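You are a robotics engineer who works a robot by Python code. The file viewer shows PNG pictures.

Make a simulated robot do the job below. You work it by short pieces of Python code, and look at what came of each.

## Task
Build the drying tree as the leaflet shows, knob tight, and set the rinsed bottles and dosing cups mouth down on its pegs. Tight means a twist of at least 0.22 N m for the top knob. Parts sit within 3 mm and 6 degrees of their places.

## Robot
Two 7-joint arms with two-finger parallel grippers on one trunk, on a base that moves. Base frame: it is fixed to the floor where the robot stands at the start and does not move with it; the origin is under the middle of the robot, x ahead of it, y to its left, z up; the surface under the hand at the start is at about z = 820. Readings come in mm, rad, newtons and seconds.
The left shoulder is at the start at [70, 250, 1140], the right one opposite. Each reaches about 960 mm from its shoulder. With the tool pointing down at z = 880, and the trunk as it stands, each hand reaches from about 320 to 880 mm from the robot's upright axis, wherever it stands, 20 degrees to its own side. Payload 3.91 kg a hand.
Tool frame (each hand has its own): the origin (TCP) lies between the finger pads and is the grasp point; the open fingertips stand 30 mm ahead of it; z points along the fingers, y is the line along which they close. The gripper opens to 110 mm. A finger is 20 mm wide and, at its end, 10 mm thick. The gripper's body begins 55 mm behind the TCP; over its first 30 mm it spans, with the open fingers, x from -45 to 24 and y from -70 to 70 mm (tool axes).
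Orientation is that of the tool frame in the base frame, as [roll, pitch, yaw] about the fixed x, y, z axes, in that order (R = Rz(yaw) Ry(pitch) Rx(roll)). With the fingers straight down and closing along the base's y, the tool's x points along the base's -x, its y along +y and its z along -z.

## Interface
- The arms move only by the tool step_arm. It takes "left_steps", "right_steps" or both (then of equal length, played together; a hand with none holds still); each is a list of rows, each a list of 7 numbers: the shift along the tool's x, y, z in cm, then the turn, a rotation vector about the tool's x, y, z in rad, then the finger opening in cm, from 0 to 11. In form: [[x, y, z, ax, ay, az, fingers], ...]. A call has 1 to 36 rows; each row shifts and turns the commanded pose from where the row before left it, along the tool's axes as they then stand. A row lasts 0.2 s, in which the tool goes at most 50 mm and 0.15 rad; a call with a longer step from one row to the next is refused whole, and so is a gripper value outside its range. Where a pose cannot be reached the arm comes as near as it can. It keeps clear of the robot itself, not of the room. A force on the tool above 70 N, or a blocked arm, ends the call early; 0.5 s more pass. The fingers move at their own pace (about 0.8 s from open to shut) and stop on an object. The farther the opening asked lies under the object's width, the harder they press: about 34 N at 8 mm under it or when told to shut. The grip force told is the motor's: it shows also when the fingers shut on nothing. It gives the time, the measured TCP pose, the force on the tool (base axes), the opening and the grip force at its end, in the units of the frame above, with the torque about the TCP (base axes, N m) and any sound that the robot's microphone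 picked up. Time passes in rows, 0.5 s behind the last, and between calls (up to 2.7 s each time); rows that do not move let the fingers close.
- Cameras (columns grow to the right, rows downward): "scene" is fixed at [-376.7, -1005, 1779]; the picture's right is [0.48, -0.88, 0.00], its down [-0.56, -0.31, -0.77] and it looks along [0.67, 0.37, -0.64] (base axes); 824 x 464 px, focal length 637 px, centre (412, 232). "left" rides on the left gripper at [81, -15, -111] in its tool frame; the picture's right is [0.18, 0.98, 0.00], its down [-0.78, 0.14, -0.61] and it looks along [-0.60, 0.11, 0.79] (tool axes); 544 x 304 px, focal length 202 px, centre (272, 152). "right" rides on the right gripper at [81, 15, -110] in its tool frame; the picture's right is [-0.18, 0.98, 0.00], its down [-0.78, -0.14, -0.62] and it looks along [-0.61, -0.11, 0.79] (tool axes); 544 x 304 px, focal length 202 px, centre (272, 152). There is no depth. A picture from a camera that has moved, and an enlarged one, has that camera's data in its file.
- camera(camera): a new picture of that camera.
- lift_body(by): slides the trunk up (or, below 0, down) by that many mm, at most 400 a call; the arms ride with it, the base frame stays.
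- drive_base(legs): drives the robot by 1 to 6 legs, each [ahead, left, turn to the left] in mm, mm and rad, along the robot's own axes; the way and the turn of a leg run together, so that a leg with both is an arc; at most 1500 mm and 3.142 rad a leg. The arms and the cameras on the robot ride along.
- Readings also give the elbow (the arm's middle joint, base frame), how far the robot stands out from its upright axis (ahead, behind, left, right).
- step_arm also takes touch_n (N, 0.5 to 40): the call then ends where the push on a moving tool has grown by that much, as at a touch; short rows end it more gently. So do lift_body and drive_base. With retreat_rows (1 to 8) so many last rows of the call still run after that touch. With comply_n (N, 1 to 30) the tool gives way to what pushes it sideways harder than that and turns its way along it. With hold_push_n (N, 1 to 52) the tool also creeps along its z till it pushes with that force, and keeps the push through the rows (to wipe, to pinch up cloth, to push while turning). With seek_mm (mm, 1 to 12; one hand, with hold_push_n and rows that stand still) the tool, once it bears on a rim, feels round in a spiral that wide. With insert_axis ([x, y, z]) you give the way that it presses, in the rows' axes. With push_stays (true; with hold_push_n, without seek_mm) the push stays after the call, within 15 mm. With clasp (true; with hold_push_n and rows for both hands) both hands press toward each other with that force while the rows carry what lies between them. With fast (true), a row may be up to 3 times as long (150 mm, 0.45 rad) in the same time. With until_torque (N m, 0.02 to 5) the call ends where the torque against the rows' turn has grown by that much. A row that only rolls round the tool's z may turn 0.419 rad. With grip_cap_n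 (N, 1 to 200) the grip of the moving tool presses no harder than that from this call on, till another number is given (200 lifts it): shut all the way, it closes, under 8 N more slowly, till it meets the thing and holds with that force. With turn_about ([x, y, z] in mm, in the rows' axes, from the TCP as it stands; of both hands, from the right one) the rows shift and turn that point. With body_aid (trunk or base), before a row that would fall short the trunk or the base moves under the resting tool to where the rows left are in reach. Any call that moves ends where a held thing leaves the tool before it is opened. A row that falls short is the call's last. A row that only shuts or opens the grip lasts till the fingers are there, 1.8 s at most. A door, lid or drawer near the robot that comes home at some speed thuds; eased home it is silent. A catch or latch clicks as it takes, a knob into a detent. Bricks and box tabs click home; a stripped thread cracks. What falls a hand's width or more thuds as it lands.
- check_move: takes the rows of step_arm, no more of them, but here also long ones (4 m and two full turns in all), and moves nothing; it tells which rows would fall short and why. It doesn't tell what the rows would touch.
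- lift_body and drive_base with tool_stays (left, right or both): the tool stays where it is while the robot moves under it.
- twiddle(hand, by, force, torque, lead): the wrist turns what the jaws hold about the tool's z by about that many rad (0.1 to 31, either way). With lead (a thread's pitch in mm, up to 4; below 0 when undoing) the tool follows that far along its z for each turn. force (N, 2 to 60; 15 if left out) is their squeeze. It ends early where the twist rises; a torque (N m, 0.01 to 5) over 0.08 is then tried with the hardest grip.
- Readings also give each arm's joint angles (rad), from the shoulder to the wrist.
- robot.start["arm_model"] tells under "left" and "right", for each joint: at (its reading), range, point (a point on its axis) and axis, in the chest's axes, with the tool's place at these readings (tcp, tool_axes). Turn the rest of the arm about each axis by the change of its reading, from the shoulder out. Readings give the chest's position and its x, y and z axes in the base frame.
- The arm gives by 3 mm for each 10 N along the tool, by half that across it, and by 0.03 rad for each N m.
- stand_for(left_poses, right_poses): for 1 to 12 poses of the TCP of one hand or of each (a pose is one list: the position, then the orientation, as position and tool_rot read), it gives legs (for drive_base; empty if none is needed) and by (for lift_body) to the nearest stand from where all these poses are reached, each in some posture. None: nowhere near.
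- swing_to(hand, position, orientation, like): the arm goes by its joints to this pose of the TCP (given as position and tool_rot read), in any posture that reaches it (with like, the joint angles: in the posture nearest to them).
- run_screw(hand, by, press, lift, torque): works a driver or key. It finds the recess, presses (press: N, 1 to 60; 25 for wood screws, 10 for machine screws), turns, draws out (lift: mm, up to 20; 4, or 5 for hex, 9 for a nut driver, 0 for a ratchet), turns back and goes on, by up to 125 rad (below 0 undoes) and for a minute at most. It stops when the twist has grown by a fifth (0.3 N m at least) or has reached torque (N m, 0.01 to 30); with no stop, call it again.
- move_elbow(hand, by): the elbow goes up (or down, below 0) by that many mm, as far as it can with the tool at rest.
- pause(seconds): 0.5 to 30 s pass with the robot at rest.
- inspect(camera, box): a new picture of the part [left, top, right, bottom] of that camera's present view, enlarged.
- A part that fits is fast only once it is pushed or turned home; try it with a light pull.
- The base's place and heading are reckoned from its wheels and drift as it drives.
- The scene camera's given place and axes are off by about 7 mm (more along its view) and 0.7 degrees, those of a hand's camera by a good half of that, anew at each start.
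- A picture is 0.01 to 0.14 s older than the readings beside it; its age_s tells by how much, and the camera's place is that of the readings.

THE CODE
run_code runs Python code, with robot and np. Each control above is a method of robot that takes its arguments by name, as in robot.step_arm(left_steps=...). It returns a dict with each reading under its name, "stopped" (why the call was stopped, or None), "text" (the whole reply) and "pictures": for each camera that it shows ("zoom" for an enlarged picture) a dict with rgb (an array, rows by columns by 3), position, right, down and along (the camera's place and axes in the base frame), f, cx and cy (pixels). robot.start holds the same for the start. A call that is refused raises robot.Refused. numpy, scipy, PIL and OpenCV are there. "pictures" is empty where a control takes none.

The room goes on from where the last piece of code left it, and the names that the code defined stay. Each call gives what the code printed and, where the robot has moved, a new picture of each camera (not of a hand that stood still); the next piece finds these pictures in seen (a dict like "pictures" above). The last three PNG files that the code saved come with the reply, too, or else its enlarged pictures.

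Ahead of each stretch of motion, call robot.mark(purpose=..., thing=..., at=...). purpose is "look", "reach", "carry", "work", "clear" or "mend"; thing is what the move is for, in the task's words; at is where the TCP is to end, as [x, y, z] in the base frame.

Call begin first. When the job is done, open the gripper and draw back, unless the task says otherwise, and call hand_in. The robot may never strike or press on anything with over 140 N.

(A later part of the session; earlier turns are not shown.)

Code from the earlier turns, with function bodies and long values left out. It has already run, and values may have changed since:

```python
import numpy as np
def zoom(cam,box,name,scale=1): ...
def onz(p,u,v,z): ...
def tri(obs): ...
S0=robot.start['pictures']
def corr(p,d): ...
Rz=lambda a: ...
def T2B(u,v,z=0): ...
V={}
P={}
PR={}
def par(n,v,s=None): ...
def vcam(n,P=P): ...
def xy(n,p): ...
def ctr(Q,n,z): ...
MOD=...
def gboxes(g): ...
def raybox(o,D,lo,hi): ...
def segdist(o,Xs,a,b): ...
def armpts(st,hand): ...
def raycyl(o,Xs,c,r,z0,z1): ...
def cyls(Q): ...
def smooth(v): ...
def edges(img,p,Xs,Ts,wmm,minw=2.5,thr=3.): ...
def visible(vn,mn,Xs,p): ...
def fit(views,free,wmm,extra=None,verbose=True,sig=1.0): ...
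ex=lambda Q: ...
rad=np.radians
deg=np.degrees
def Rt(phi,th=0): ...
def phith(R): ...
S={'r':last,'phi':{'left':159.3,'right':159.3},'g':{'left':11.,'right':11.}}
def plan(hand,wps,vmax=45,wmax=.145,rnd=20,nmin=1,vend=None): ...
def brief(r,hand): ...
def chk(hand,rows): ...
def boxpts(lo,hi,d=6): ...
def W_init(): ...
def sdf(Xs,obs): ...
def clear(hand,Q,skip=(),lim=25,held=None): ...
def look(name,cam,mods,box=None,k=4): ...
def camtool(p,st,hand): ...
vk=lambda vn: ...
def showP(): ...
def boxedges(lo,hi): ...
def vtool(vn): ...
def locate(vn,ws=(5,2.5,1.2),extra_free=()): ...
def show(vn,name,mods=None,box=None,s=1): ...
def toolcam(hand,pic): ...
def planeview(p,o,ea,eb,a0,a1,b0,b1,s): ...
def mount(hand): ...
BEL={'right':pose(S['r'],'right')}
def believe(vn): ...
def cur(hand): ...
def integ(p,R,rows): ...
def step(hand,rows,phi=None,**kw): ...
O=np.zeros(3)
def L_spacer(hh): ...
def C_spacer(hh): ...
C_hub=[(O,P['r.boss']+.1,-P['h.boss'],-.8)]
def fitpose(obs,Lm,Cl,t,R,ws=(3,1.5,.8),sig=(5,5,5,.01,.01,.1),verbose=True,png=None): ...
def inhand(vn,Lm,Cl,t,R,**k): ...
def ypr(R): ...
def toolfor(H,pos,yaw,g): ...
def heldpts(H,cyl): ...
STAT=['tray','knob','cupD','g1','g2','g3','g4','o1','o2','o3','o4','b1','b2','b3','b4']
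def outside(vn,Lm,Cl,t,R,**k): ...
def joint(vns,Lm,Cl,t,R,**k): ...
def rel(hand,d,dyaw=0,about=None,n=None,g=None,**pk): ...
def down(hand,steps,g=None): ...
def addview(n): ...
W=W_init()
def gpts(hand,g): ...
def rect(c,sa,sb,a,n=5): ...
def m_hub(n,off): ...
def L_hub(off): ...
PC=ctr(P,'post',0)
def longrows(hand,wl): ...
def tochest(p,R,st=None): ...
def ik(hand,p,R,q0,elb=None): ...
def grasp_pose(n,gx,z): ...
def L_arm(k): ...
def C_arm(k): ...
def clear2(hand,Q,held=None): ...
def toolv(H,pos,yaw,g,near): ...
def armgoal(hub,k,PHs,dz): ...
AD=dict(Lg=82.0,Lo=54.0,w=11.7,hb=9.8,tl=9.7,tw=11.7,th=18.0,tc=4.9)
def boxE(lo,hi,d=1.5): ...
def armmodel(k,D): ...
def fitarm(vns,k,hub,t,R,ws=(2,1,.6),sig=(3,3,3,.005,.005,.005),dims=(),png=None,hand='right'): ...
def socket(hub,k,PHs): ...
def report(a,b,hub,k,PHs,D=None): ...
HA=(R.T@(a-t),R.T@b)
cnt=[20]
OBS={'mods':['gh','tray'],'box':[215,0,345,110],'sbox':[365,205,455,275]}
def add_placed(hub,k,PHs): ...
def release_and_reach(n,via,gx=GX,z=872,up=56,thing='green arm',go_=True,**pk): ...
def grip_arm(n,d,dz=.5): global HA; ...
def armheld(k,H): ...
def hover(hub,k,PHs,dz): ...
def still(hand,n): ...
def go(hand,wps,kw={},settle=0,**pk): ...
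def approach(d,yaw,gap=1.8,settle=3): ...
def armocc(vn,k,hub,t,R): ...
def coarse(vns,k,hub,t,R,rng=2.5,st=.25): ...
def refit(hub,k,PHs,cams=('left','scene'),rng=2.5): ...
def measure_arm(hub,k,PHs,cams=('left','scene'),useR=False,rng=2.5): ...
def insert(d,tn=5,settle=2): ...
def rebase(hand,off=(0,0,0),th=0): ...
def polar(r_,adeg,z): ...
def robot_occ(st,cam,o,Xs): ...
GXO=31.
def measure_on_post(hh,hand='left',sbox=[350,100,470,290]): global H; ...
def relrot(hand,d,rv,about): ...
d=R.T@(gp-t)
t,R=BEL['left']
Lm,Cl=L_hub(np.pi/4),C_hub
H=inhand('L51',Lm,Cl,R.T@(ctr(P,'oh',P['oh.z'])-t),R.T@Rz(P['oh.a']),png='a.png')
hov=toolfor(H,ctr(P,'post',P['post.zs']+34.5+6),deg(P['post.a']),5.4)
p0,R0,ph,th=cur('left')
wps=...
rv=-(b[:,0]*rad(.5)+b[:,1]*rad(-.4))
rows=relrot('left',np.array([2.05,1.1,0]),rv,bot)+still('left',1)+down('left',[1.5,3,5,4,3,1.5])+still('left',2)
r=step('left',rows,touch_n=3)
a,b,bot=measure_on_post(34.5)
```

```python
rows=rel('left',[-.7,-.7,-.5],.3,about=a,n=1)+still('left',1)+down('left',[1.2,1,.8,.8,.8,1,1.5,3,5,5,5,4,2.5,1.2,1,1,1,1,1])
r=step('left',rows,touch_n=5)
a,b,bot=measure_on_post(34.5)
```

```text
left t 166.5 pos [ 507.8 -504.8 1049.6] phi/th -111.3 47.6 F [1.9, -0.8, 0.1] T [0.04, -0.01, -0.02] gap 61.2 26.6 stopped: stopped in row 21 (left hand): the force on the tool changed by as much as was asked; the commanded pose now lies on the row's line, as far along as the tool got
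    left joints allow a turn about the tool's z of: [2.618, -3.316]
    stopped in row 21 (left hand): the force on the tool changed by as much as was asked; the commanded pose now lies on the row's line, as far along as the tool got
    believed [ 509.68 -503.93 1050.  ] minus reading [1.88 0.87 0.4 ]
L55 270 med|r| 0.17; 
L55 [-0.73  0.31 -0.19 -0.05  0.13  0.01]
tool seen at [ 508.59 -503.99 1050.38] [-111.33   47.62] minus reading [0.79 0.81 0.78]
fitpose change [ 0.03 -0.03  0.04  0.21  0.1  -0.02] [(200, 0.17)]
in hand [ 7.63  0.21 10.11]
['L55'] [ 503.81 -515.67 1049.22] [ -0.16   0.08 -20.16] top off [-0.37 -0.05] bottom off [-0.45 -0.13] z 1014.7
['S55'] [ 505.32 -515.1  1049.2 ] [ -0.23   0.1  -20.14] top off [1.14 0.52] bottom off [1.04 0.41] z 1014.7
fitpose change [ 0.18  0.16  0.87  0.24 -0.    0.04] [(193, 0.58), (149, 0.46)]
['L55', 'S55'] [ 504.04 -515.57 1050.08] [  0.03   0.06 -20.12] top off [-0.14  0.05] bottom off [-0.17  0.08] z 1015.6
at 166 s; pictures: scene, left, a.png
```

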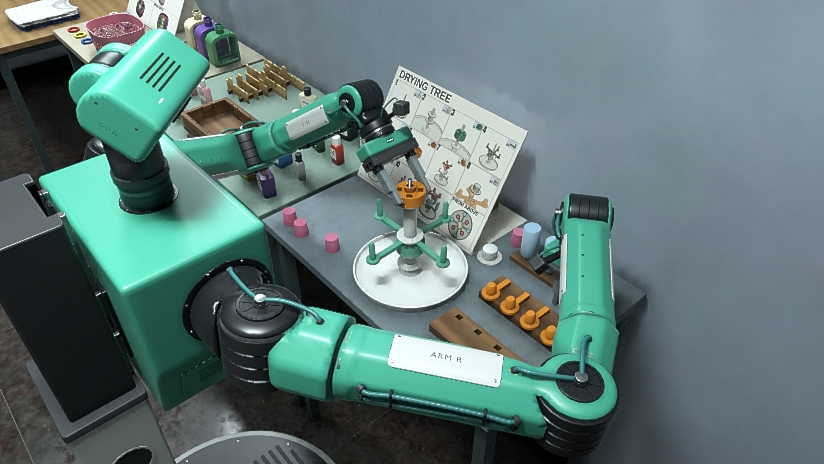

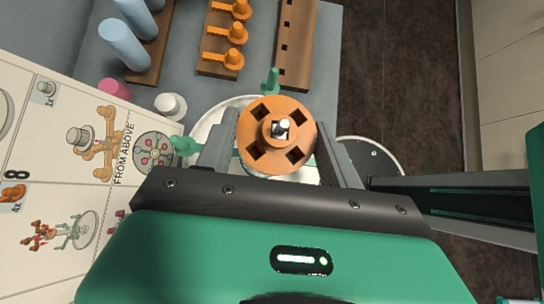

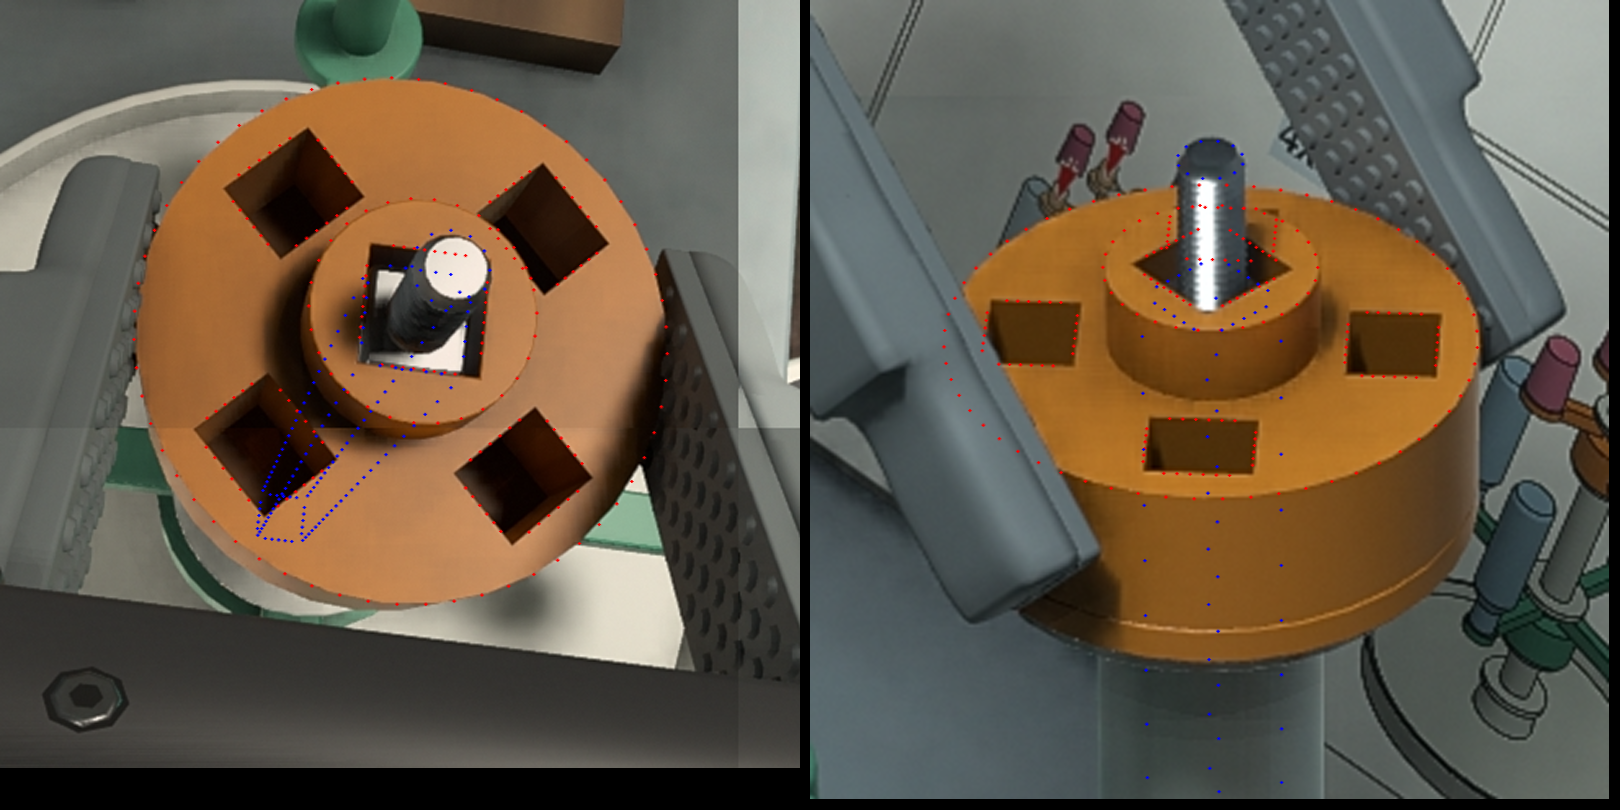

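```python
xy('oh',a);par('oh.z',1050.1,.5);par('oh.a',rad(-20.15),.02);MOD['oh']=m_hub('oh',np.pi/4)
W['ohub']=[(PC,31,1015,1040),(PC,12.5,1015,1050.2)]
p0,R0,ph,th=cur('left');obsL=polar(168,69.8,1082)
wps=[(p0-R0[:,2]*55+[0,0,-8],ph,th+5,8.2),(obsL,249.8,70,8.2)]
S['g']['left']=8.2;rows=plan('left',wps,rnd=12,vmax=35);print(len(rows),chk('left',rows));clear('left',plan.Q[1:],lim=30)
robot.mark(purpose='clear',thing='orange hub',at=list(obsL))
step('left',[[0,0,0,0,0,0,8.2]]);r=go('left',wps,rnd=12,vmax=35);print(r['left_joint angles'],r['left_elbow'])
look('L56','left',STAT+['oh'],[60,0,500,200]);locate('L56');believe('L56');show('L56','b.png')
look('R56','right',STAT,[60,0,500,200]);locate('R56');believe('R56')
g=grasp_pose('o4',GXO,872.2)
robot.mark(purpose='reach',thing='orange arm',at=list(g))
r=go('right',[(g,159.25,0,3.0)],vmax=22)
cnt[0]=57;look('R57','right',STAT,[120,0,500,200]);locate('R57');believe('R57');t,R=BEL['right'];d=R.T@(g-t);print('grip point in tool',d);show('R57','a.png');
```

```text
7 every row is in reach
clearance {('fing', 'ls_'): (21.9, 0.0), ('fing', 'ohub'): (10.2, 0.0)}
left t 167.0 pos [ 508.1 -505.2 1049.7] phi/th -111.3 47.4 F [-0.1, 0.0, 0.3] T [0.02, 0.02, -0.01] gap 81.7 0.1 stopped: None
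    left joints allow a turn about the tool's z of: [2.618, -3.316]
    believed [ 508.59 -503.99 1050.38] minus reading [0.49 1.21 0.68]
left t 169.4 pos [ 559.7 -359.3 1083.7] phi/th -110.4 69.8 F [0.8, -0.4, -0.9] T [0.02, 0.01, 0.0] gap 81.7 0.0 stopped: None
    left joints allow a turn about the tool's z of: [2.443, -4.887]
    believed [ 562.19 -357.95 1082.  ] minus reading [ 2.49  1.35 -1.7 ]
[0.75, 0.733, -0.419, 1.998, -1.206, 1.255, -0.641] [475.6, 72.4, 933.0]
L56 522 med|r| 0.23; 
L56 [-0.77  2.33  0.3  -0.1   0.06 -0.04]
tool seen at [ 563.14 -357.13 1082.4 ] [-110.56   69.83] minus reading [ 3.44  2.17 -1.3 ]
R56 285 med|r| 0.18; 
R56 [ 0.42 -0.59 -1.58 -0.08  0.05 -0.01]
tool seen at [ 473.32 -859.29  936.85] [159.29  -0.08] minus reading [-2.08  1.21  1.25]
right t 170.7 pos [ 475.9 -861.1  870.5] phi/th 159.1 -0.1 F [0.0, 0.2, -0.8] T [-0.04, 0.02, -0.02] gap 29.5 0.1 stopped: None
    right joints allow a turn about the tool's z of: [5.411, -0.524]
    believed [ 475.53 -860.33  872.2 ] minus reading [-0.37  0.77  1.7 ]
R57 217 med|r| 0.34; 
R57 [ 0.88 -0.7  -0.64  0.07  0.14 -0.03]
tool seen at [ 475.19 -859.51  871.06] [159.28   0.05] minus reading [-0.71  1.59  0.56]
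grip point in tool [-0.61 -0.65 -1.14]
at 171 s; pictures: scene, right, left, b.png, a.png
```

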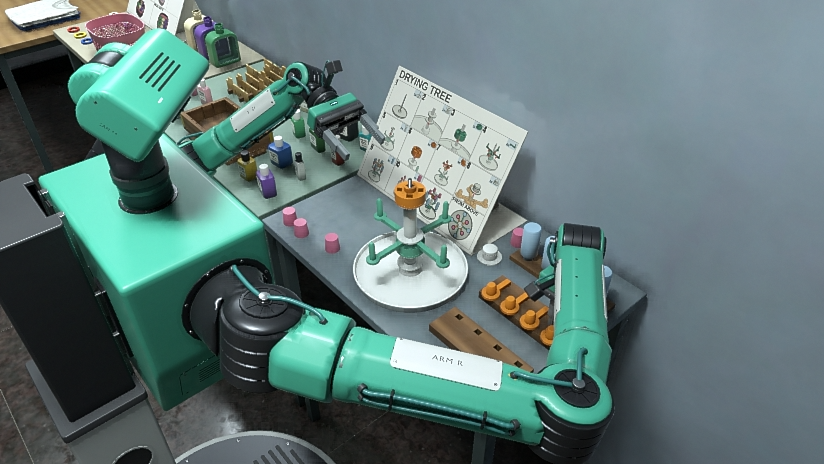

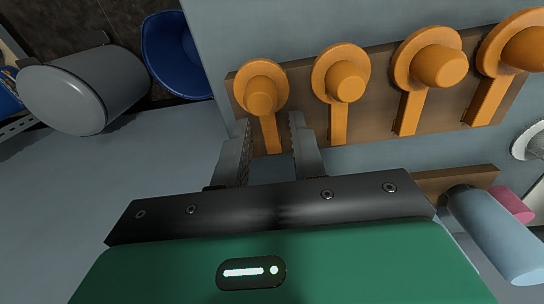

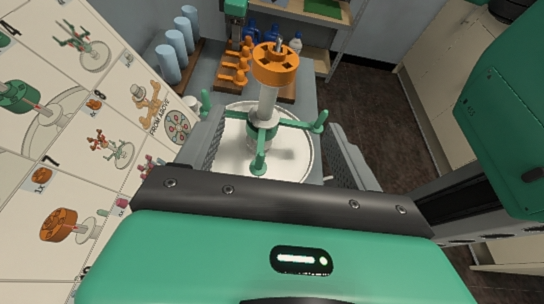

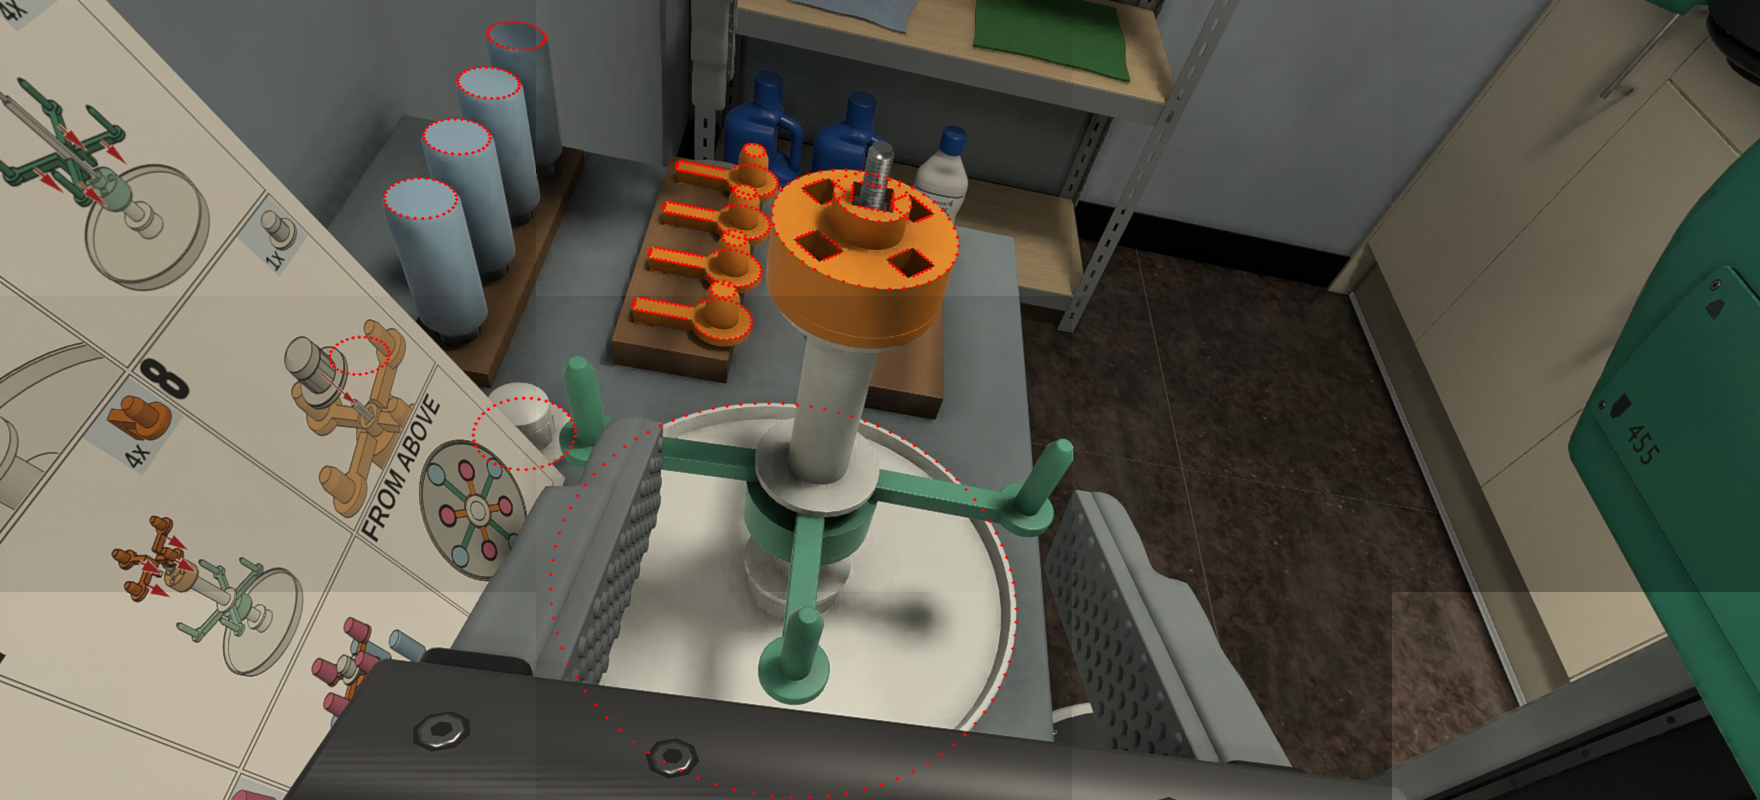

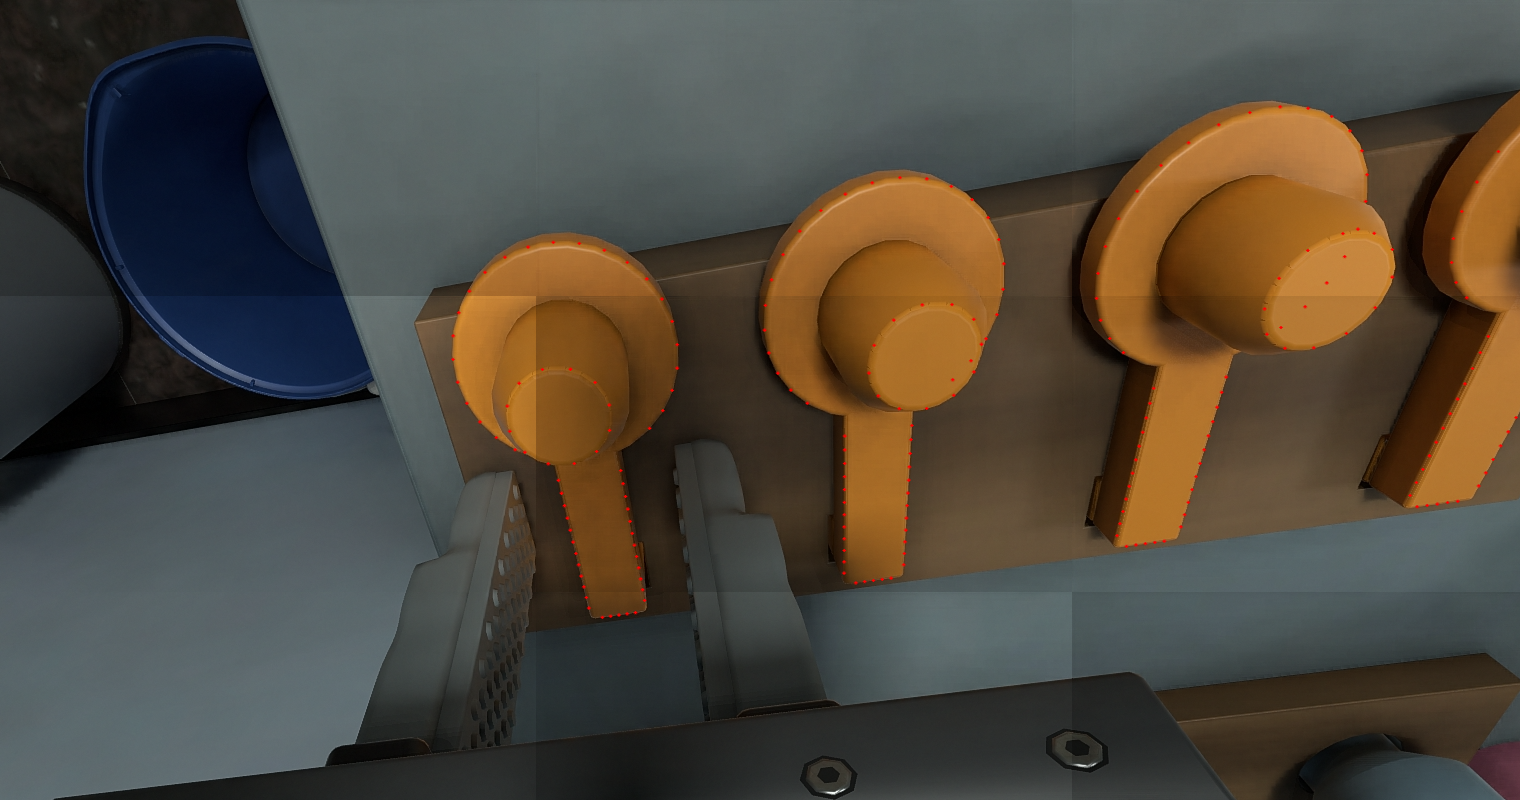

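```python
sc0=corr(S0['scene'],np.array([P[f'scene.{i}'] for i in range(6)]))
for n,(u,v) in {'box top near-right':(227,151),'box top far-right':(273,130),'box top near-left':(180,114),'box top far-left':(223,99),'box bottom near-right':(228,165)}.items(): print(n,[onz(sc0,u,v,z)[:2] for z in(816,850,870)])
p=vcam('left0');print('box corner',tri([(p,1381,497),(vcam('scene0'),90,320)]))
print('table edge',onz(sc0,258,217,816),onz(sc0,135,106,816))
print(S['r']['left_elbow'],S['r']['chest position'])
zoom('scene',[150,80,330,200],'a.png',1.6);
```

```text
box top near-right [array([696.98, 169.2 ]), array([658.64, 127.76]), array([636.08, 103.38])]
box top far-right [array([847.65, 126.04]), array([803.98,  86.12]), array([778.28,  62.65])]
box top near-left [array([790.96, 434.53]), array([749.3 , 383.69]), array([724.79, 353.79])]
box top far-left [array([925.53, 382.84]), array([879.1 , 333.84]), array([851.78, 305.01])]
box bottom near-right [array([644.12, 120.07]), array([607.65,  80.37]), array([586.2 ,  57.02])]
box corner (array([594.89, -16.81, 985.08]), [64.13, 64.13])
table edge [502.92 -95.47 816.  ] [763.06 594.1  816.  ]
[475.6, 72.4, 933.0] [27.8, -305.4, 1139.5]
at 171 s; pictures: a.png
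```

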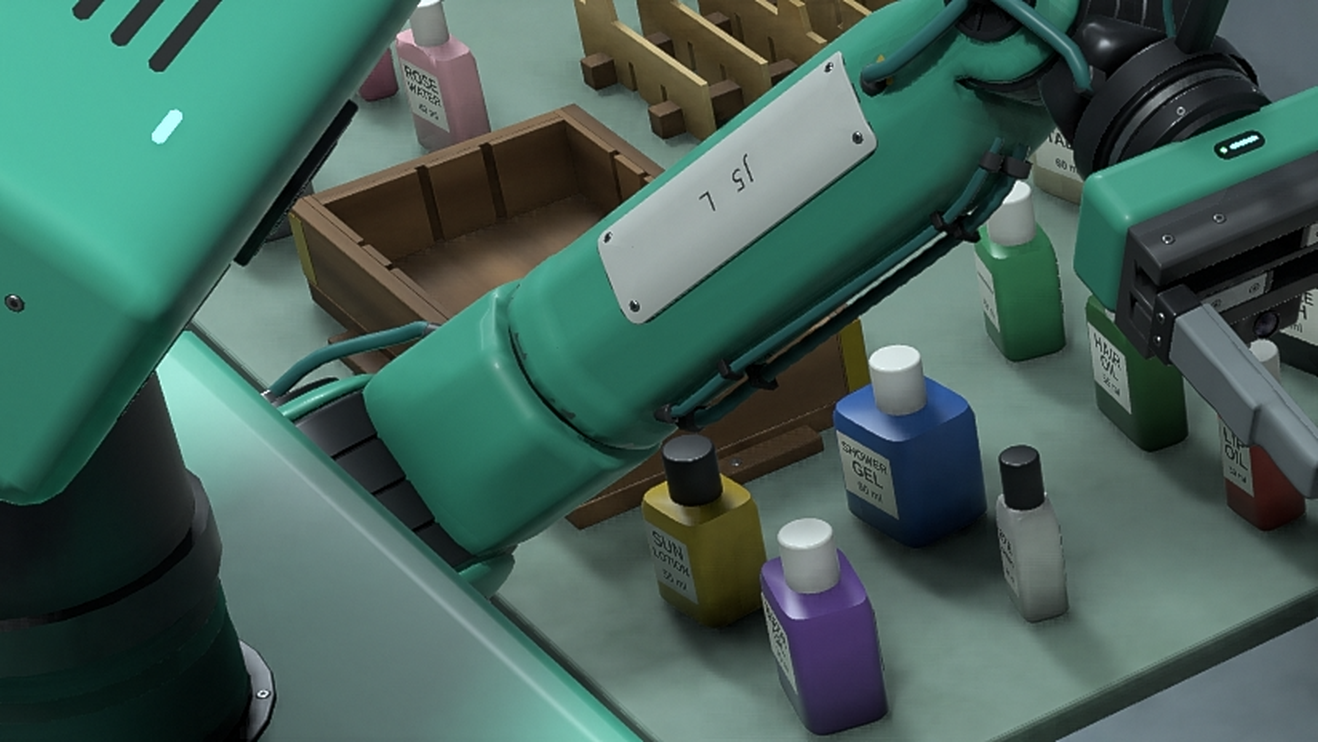

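```python
AD['Lo']=54.6
grip_arm('o4',d,dz=.6)
def arm_route(PHs,dz=13):
    hov=hover('oh','o',PHs,dz);p0,R0,ph,th=cur('right');s,an=socket('oh','o',PHs);zt=1140
    return hov,p0,ph,zt
hov,p0,ph,zt=arm_route(114.8);print(hov)
wps=[(p0+[0,0,70],ph,0,0),(polar(130,225,zt),140,0,0),(hov[0]*[1,1,0]+[-12,-10,zt],hov[1]+2,0,0),(hov[0]+[0,0,16],*hov[1:]),hov]
rows=plan('right',wps,rnd=10,vmax=42);print(len(rows),chk('right',rows));clear('right',plan.Q,held=armheld('o',HA));clear2('right',plan.Q,armheld('o',HA))
```

```text
right t 171.7 pos [ 476.4 -862.   872. ] phi/th 159.2 0.1 F [-1.0, 0.4, 0.2] T [-0.01, -0.02, -0.01] gap 10.8 34.3 stopped: None
    right joints allow a turn about the tool's z of: [5.411, -0.524]
    believed [ 475.57 -859.87  871.6 ] minus reading [-0.83  2.13 -0.4 ]
R58 152 med|r| 0.46; 
R58 [-0.01 -0.91 -0.51 -0.06  0.13  0.02]
tool seen at [ 475.41 -860.45  871.7 ] [159.29   0.12] minus reading [-0.99  1.55 -0.3 ]
tenon in tool [-19.04   0.02  24.65]
(array([ 487.1 , -478.75, 1103.29]), np.float64(114.55000000000001), 0, 0)
16 every row is in reach
clearance {('fing', 'o3'): (23.1, 0.0), ('held', 'o3'): (14.8, 0.0), ('held', 'table'): (3.4, 0.0), ('held', 'post'): (9.8, 16.0), ('held', 'ohub'): (3.9, 16.0)}
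to other hand 69.2
at 172 s; pictures: scene, right, b.png
```

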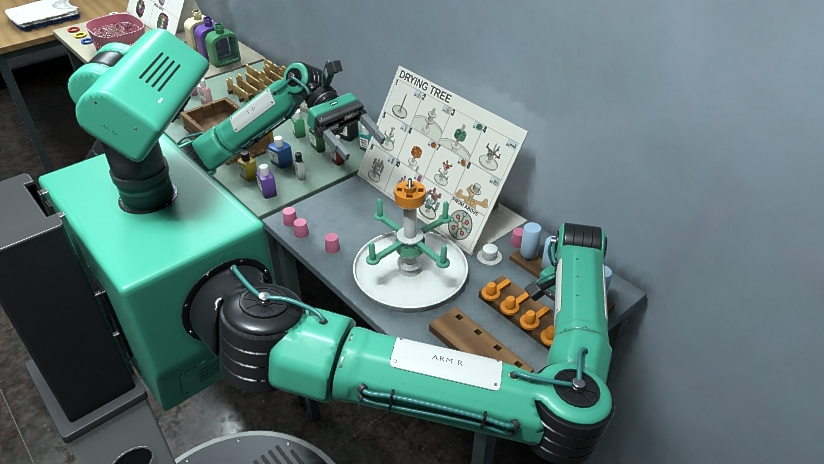

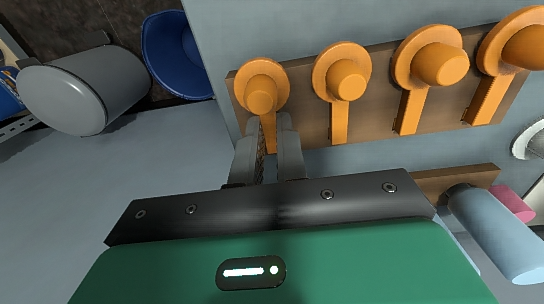

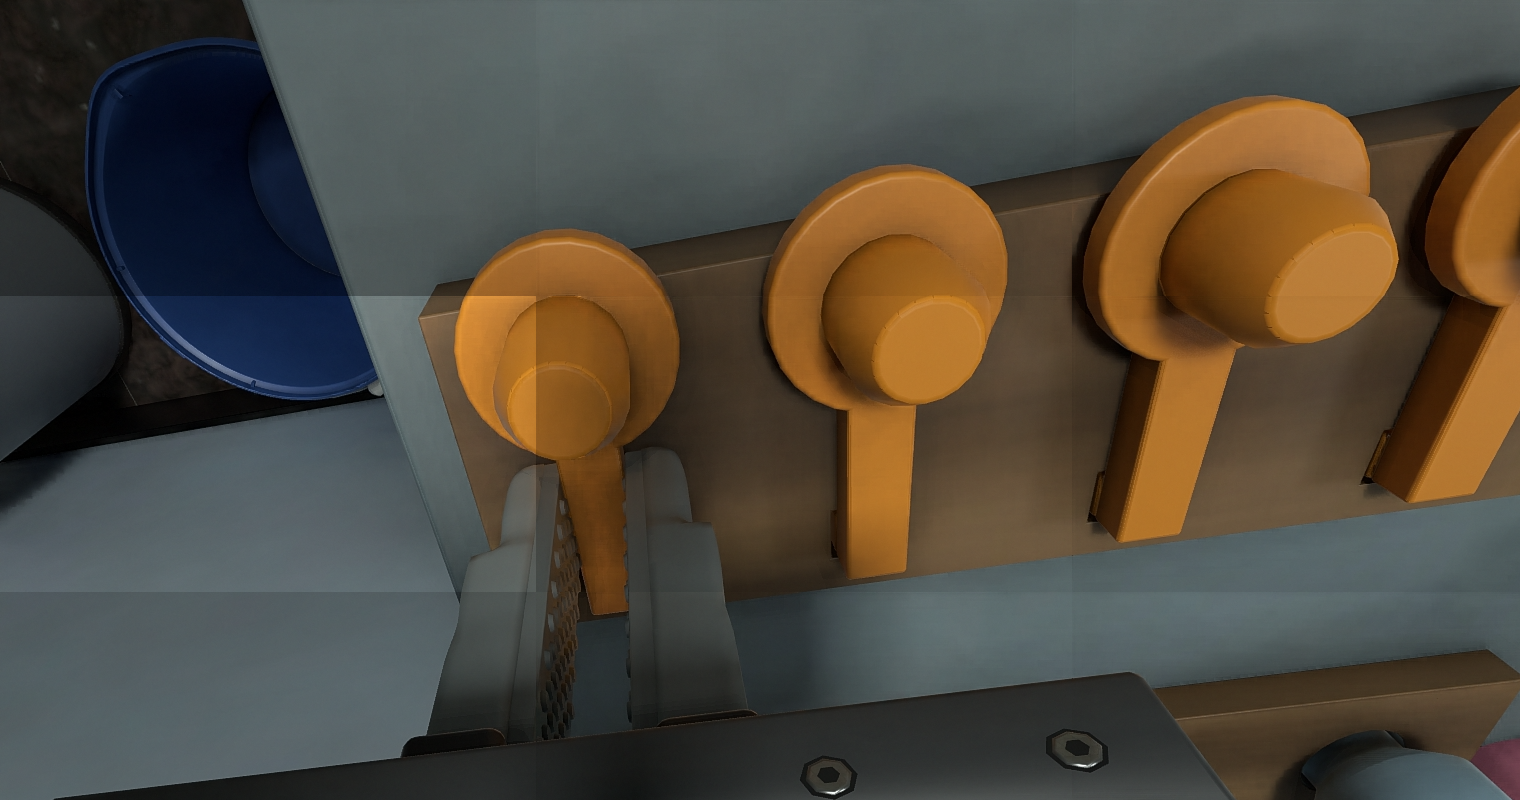

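```python
hov,p0,ph,zt=arm_route(114.8,15)
wps=[(p0+[0,0,70],ph,0,0),(polar(130,225,zt),140,0,0),(hov[0]*[1,1,0]+[-12,-10,zt],hov[1]+2,0,0),(hov[0]+[0,0,16],*hov[1:]),hov]
robot.mark(purpose='carry',thing='orange arm',at=list(hov[0]-[0,0,31]))
r=go('right',wps,rnd=10,vmax=42,settle=2);print(r['right_joint angles'],r['right_elbow'],r['left_elbow'])
OBS.update(mods=['oh','tray','b1','b2','b3'],box=[150,0,335,150],sbox=[365,140,455,215])
def cyls(Q):
    L=[('post',ctr(Q,'post',0),9,Q['post.zb'],Q['post.z']),('stud',ctr(Q,'post',0),4.5,Q['post.z'],Q['post.zs']-1)]
    for n in('gh','oh'):L.append((n+'b',ctr(Q,n,0),Q['r.boss']+.2,Q[n+'.z']-Q['h.boss'],Q[n+'.z']-.8));L.append(('',ctr(Q,n,0),30.5,Q[n+'.z']-34,Q[n+'.z']-Q['h.boss']-.8))
    L.append(('',PC,13.5,850,1015))
    for i in'1234':
        if 'o'+i in MOD: L.append(('',ctr(Q,'o'+i,0),10.5,Q['o.z'],Q['o.z']+Q['h.op']-7))
        if 'b'+i in MOD: L.append(('',ctr(Q,'b'+i,0),20.5,835,Q['b.z']-4))
    for n,o in W.items():
        if n[0]=='P': L+=[('',c,r_+.5,z0,z1-1) for c,r_,z0,z1 in o]
    if 'knob' in MOD: L.append(('',ctr(Q,'knob',0),17,Q['knob.zf'],Q['knob.zf']+25))
    return L
def measure_arm(hub,k,PHs,cams=('left','scene'),useR=False,rng=2.5):
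    cnt[0]+=1;n=cnt[0]
    if useR:
        look('R%d'%n,'right',STAT+['cupA','cupB','cupC'],[60,0,500,200]);locate('R%d'%n);believe('R%d'%n)
    look('L%d'%n,'left',OBS['mods'],OBS['box'],6);look('S%d'%n,'scene',[hub],OBS['sbox'],6)
    for w in(3,1.5): fit(['L%d'%n],vk('L%d'%n),w,verbose=False)
    hk=[hub+'.x',hub+'.y',hub+'.a'];old=np.array([P[x] for x in hk])
    for x in hk: PR[x]=(P[x],.01 if x[-1]=='a' else .5)
    for w in(1,.6): fit(['L%d'%n,'S%d'%n],vk('L%d'%n)+hk,w,verbose=(w<1))
    print('hub moved',(np.array([P[x] for x in hk])-old)*[1,1,57.3])
    return refit(hub,k,PHs,cams,rng)
d,yaw=measure_arm('oh','o',114.8,useR=True,rng=3)
```

```text
right t 176.2 pos [ 488.9 -479.9 1103. ] phi/th 114.6 -0.1 F [-0.7, -0.5, 0.3] T [0.01, 0.0, 0.0] gap 10.8 34.3 stopped: None
    right joints allow a turn about the tool's z of: [4.538, -2.094]
    believed [ 487.1  -478.75 1105.29] minus reading [-1.8   1.15  2.29]
[1.897, 0.342, -1.538, 1.789, -1.244, 1.644, -0.897] [298.4, -798.9, 1264.3] [474.5, 68.1, 928.2]
R59 62 med|r| 0.13; 
R59 [ 0.2  -0.18 -0.25  0.06 -0.03  0.06]
tool seen at [ 489.94 -478.88 1103.76] [114.65  -0.11] minus reading [1.04 1.02 0.76]
L59 219 med|r| 0.18; S59 128 med|r| 0.14; 
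hub moved [-0.32 -0.45  0.  ]
coarse [-0.5  0.5 -1. ]
arm fit ['L59', 'S59'] [ 0.09 -0.14 -0.02] [0.08 0.21 0.13] {} [(79, 0.77), (131, 0.43)]
tenon tip - socket [ 2.53  0.65 12.5 ] radial -0.47 tangential -2.57 yaw off 0.23 tilt [-0.05  0.1 ]
at 176 s; pictures: scene, right, a.png
```

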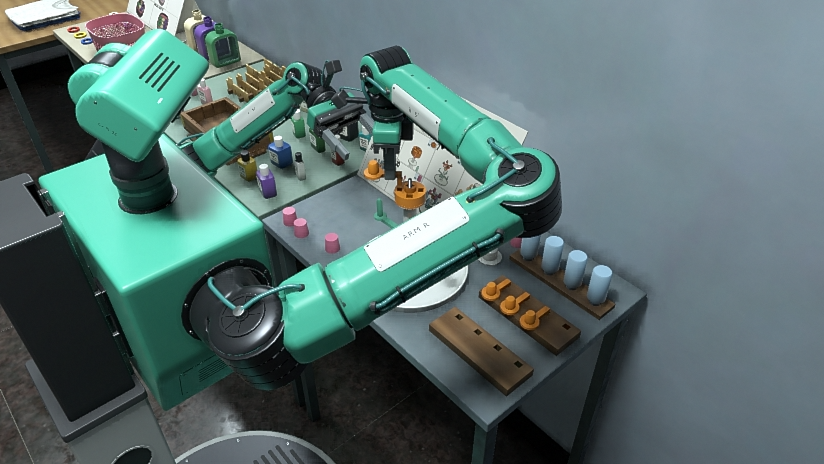

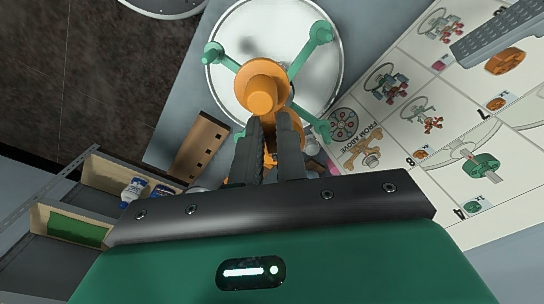

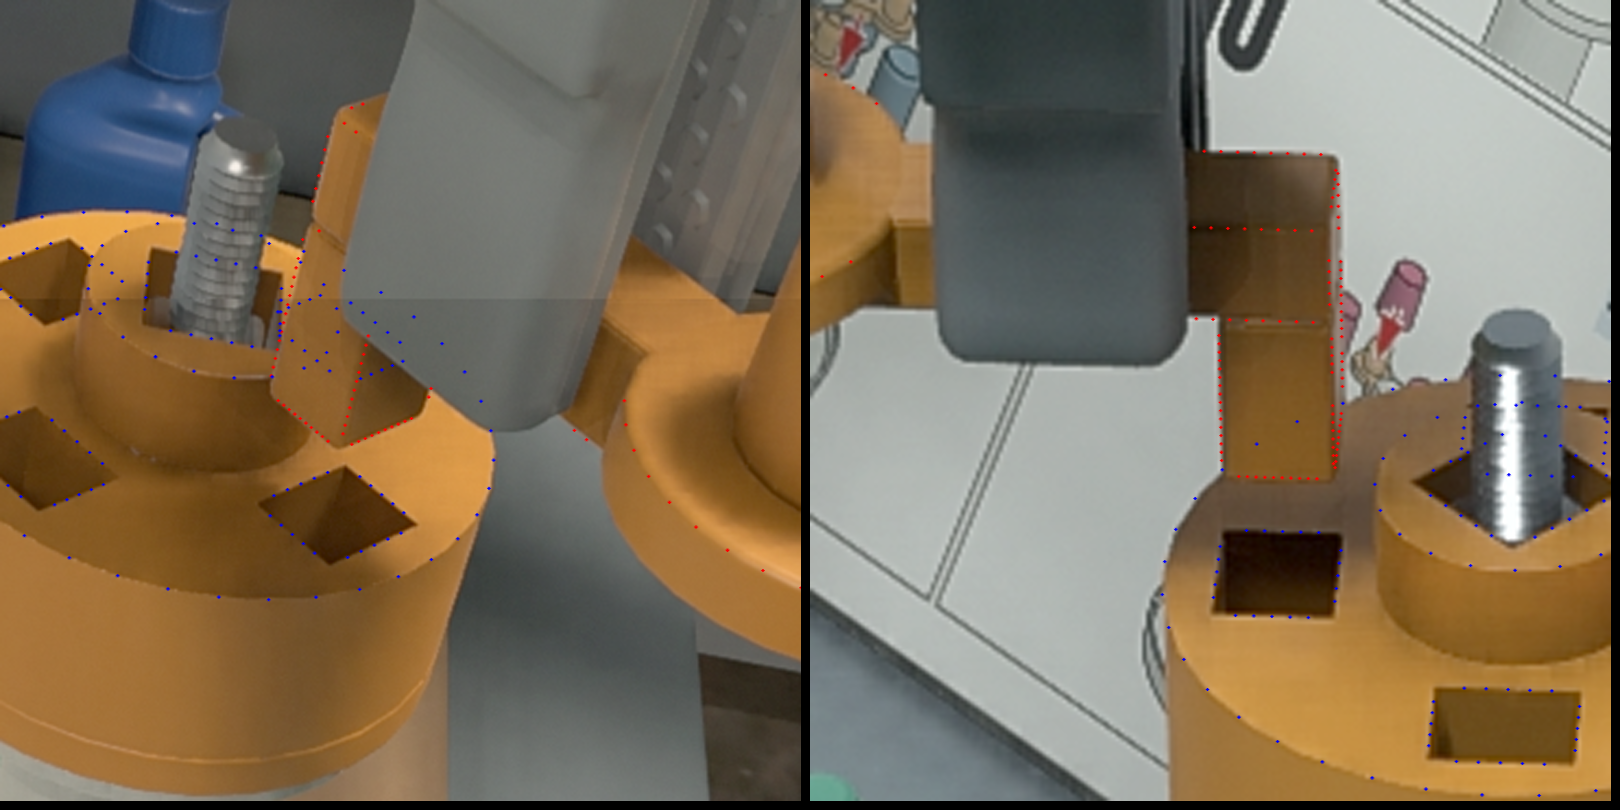

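```python
r=approach(d,yaw,gap=2);d,yaw=measure_arm('oh','o',114.8)
```

```text
right t 177.7 pos [ 486.2 -480.1 1093.5] phi/th 114.8 -0.2 F [0.3, 0.3, 0.2] T [0.02, 0.01, 0.01] gap 10.8 33.7 stopped: None
    right joints allow a turn about the tool's z of: [4.538, -2.094]
    believed [ 486.83 -479.17 1092.25] minus reading [ 0.63  0.93 -1.25]
L60 209 med|r| 0.20; S60 123 med|r| 0.17; 
hub moved [-0.01 -0.02  0.  ]
coarse [0.   0.5  1.25]
arm fit ['L60', 'S60'] [ 0.07  0.03 -0.13] [0.06 0.18 0.07] {} [(76, 0.54), (131, 0.56)]
tenon tip - socket [0.07 0.45 3.12] radial 0.38 tangential -0.25 yaw off 0.16 tilt [-0.08  0.07]
at 178 s; pictures: scene, right, a.png
```

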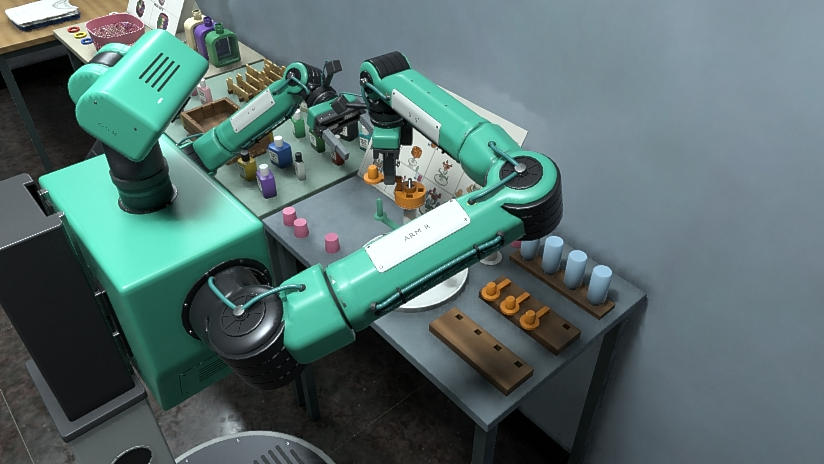

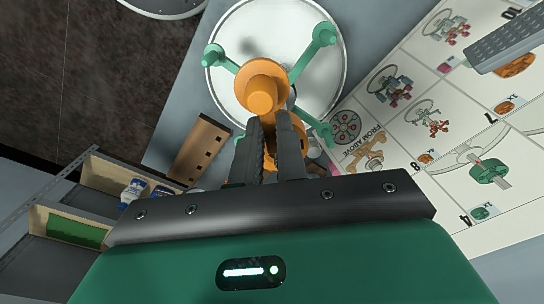

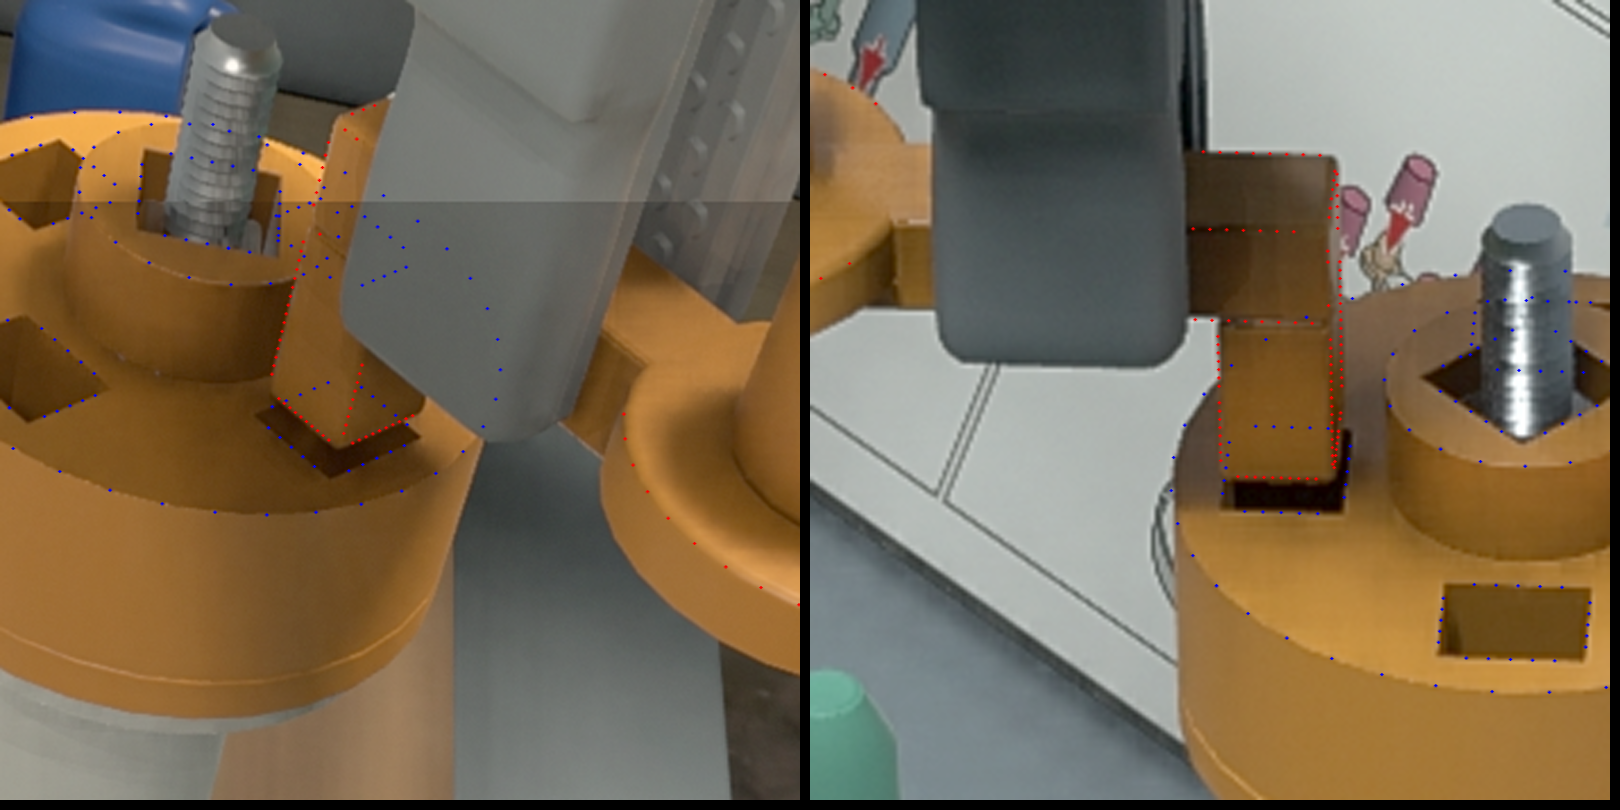

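```python
import inspect as _i
robot.mark(purpose='carry',thing='orange arm',at=list(cur('right')[0]-[0,0,19]))
r=insert(d); print(r['text'][:600]); d,yaw=measure_arm('oh','o',114.8,rng=3.5)
```

```text
right t 182.8 pos [ 486.2 -479.9 1073.9] phi/th 114.8 -0.2 F [2.1, 0.4, 0.2] T [0.0, -0.01, 0.01] gap 10.8 34.0 stopped: stopped in row 23 (right hand): the force on the tool changed by as much as was asked; the commanded pose now lies on the row's line, as far along as the tool got
    right joints allow a turn about the tool's z of: [4.538, -2.094]
    stopped in row 23 (right hand): the force on the tool changed by as much as was asked; the commanded pose now lies on the row's line, as far along as the tool got
    believed [ 486.88 -478.52 1073.77] minus reading [ 0.68  1.38 -0.13]
clock: 182.8
left_position: [561.7, -357.0, 1081.9]
left_tool_rot: [-3.138, -1.22, -1.932]
left_contact_force: [-0.2, 0.2, 0.0]
left_torque: [0.0, -0.03, -0.01]
left_finger_gap: 81.7
left_gripper_force: 0.0
left_joint angles: [0.747, 0.726, -0.412, 2.0, -1.211, 1.262, -0.635]
left_elbow: [474.5, 68.1, 928.2]
right_position: [486.2, -479.9, 1073.9]
right_tool_rot: [3.141, 0.004, 2.003]
right_contact_force: [2.1, 0.4, 0.2]
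right_torque: [0.0, -0.01, 0.01]
right_finger_gap: 10.8
right_gripper_force: 34.0
right_joint angles: [1.857, 0.351, -1.56, 1.826, -1.29, 1.609, -0.881]
right_elbow: [303.3, -
L61 184 med|r| 0.19; S61 115 med|r| 0.20; 
hub moved [-0.3  -0.   -0.03]
coarse [-0.75 -1.    0.5 ]
arm fit ['L61', 'S61'] [-0.02  0.16  0.04] [ 0.02 -0.01 -0.03] {} [(45, 0.71), (69, 0.5)]
tenon tip - socket [ -0.13  -0.31 -15.94] radial -0.22 tangential 0.25 yaw off 0.10 tilt [ 0.   -0.13]
at 183 s; pictures: scene, right, a.png
```

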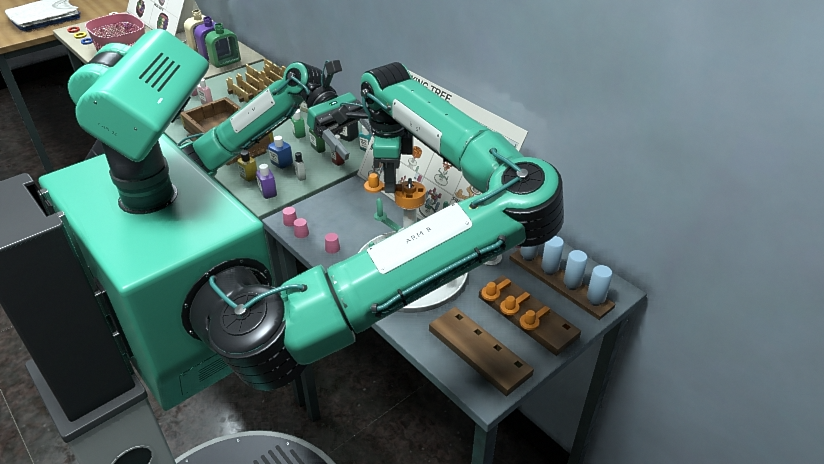

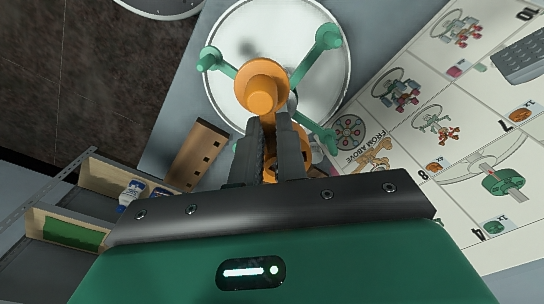

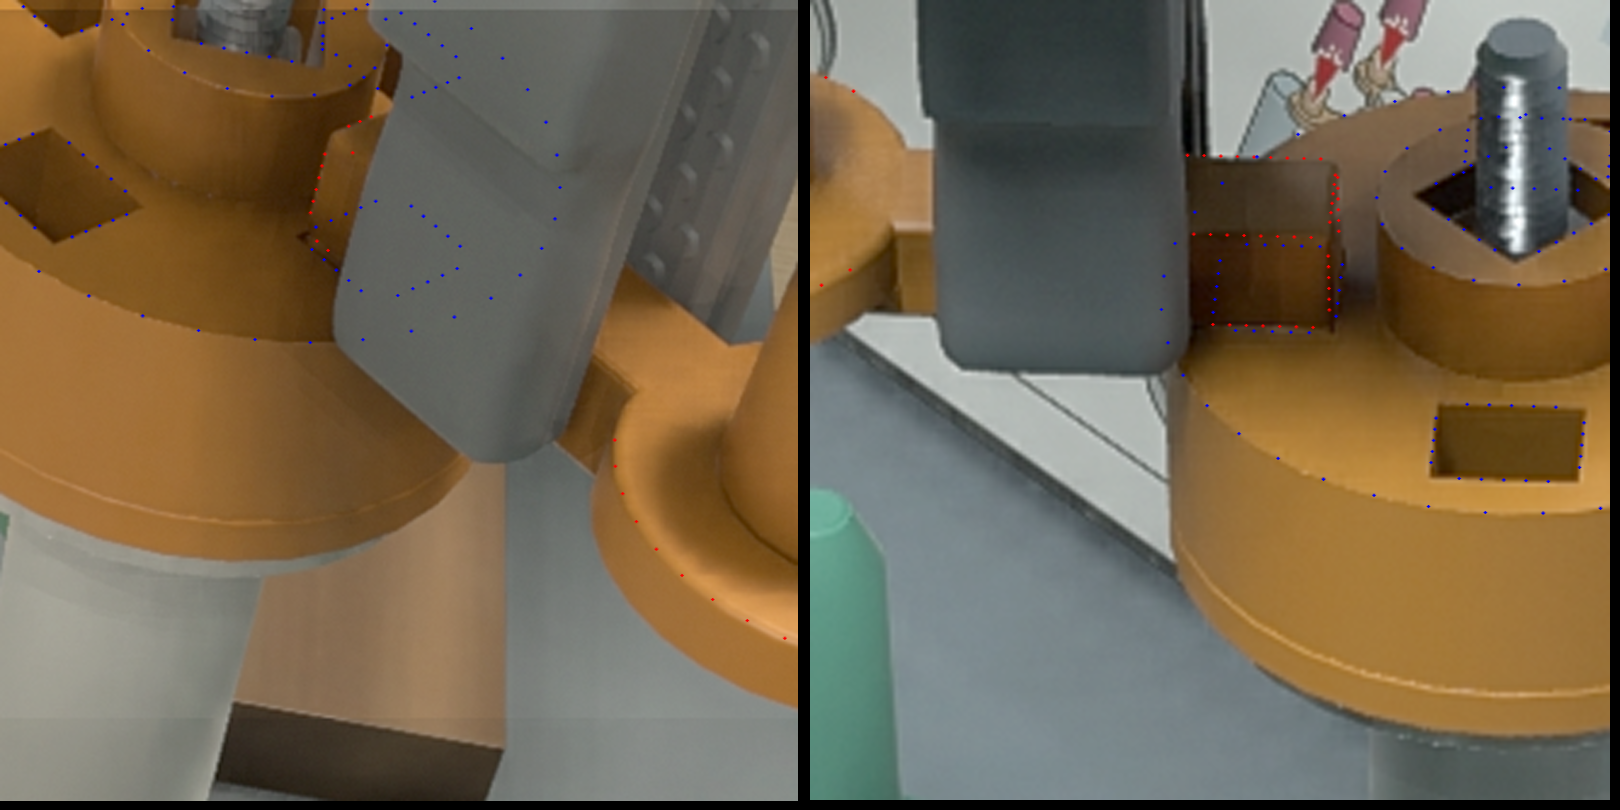

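```python
add_placed('oh','o',114.8);rebase('right',(0,0,0))
print(GXO,grasp_pose('o3',GXO,872.2))
via=[(polar(130,235,1130),140,0,3.0),(polar(220,250,1040),159.25,0,3.0)]
release_and_reach('o3',via,gx=GXO,z=872.2,up=50,thing='orange arm',go_=False)
```

```text
31.0 [ 493.96 -811.77  872.2 ]
15 every row is in reach
clearance {('fing', 'ohub'): (4.3, 0.0), ('fing', 'Po115'): (6.5, 0.0), ('fing', 'o3'): (6.8, 15.0)}
to other hand 79.5
at 183 s; pictures: scene
```

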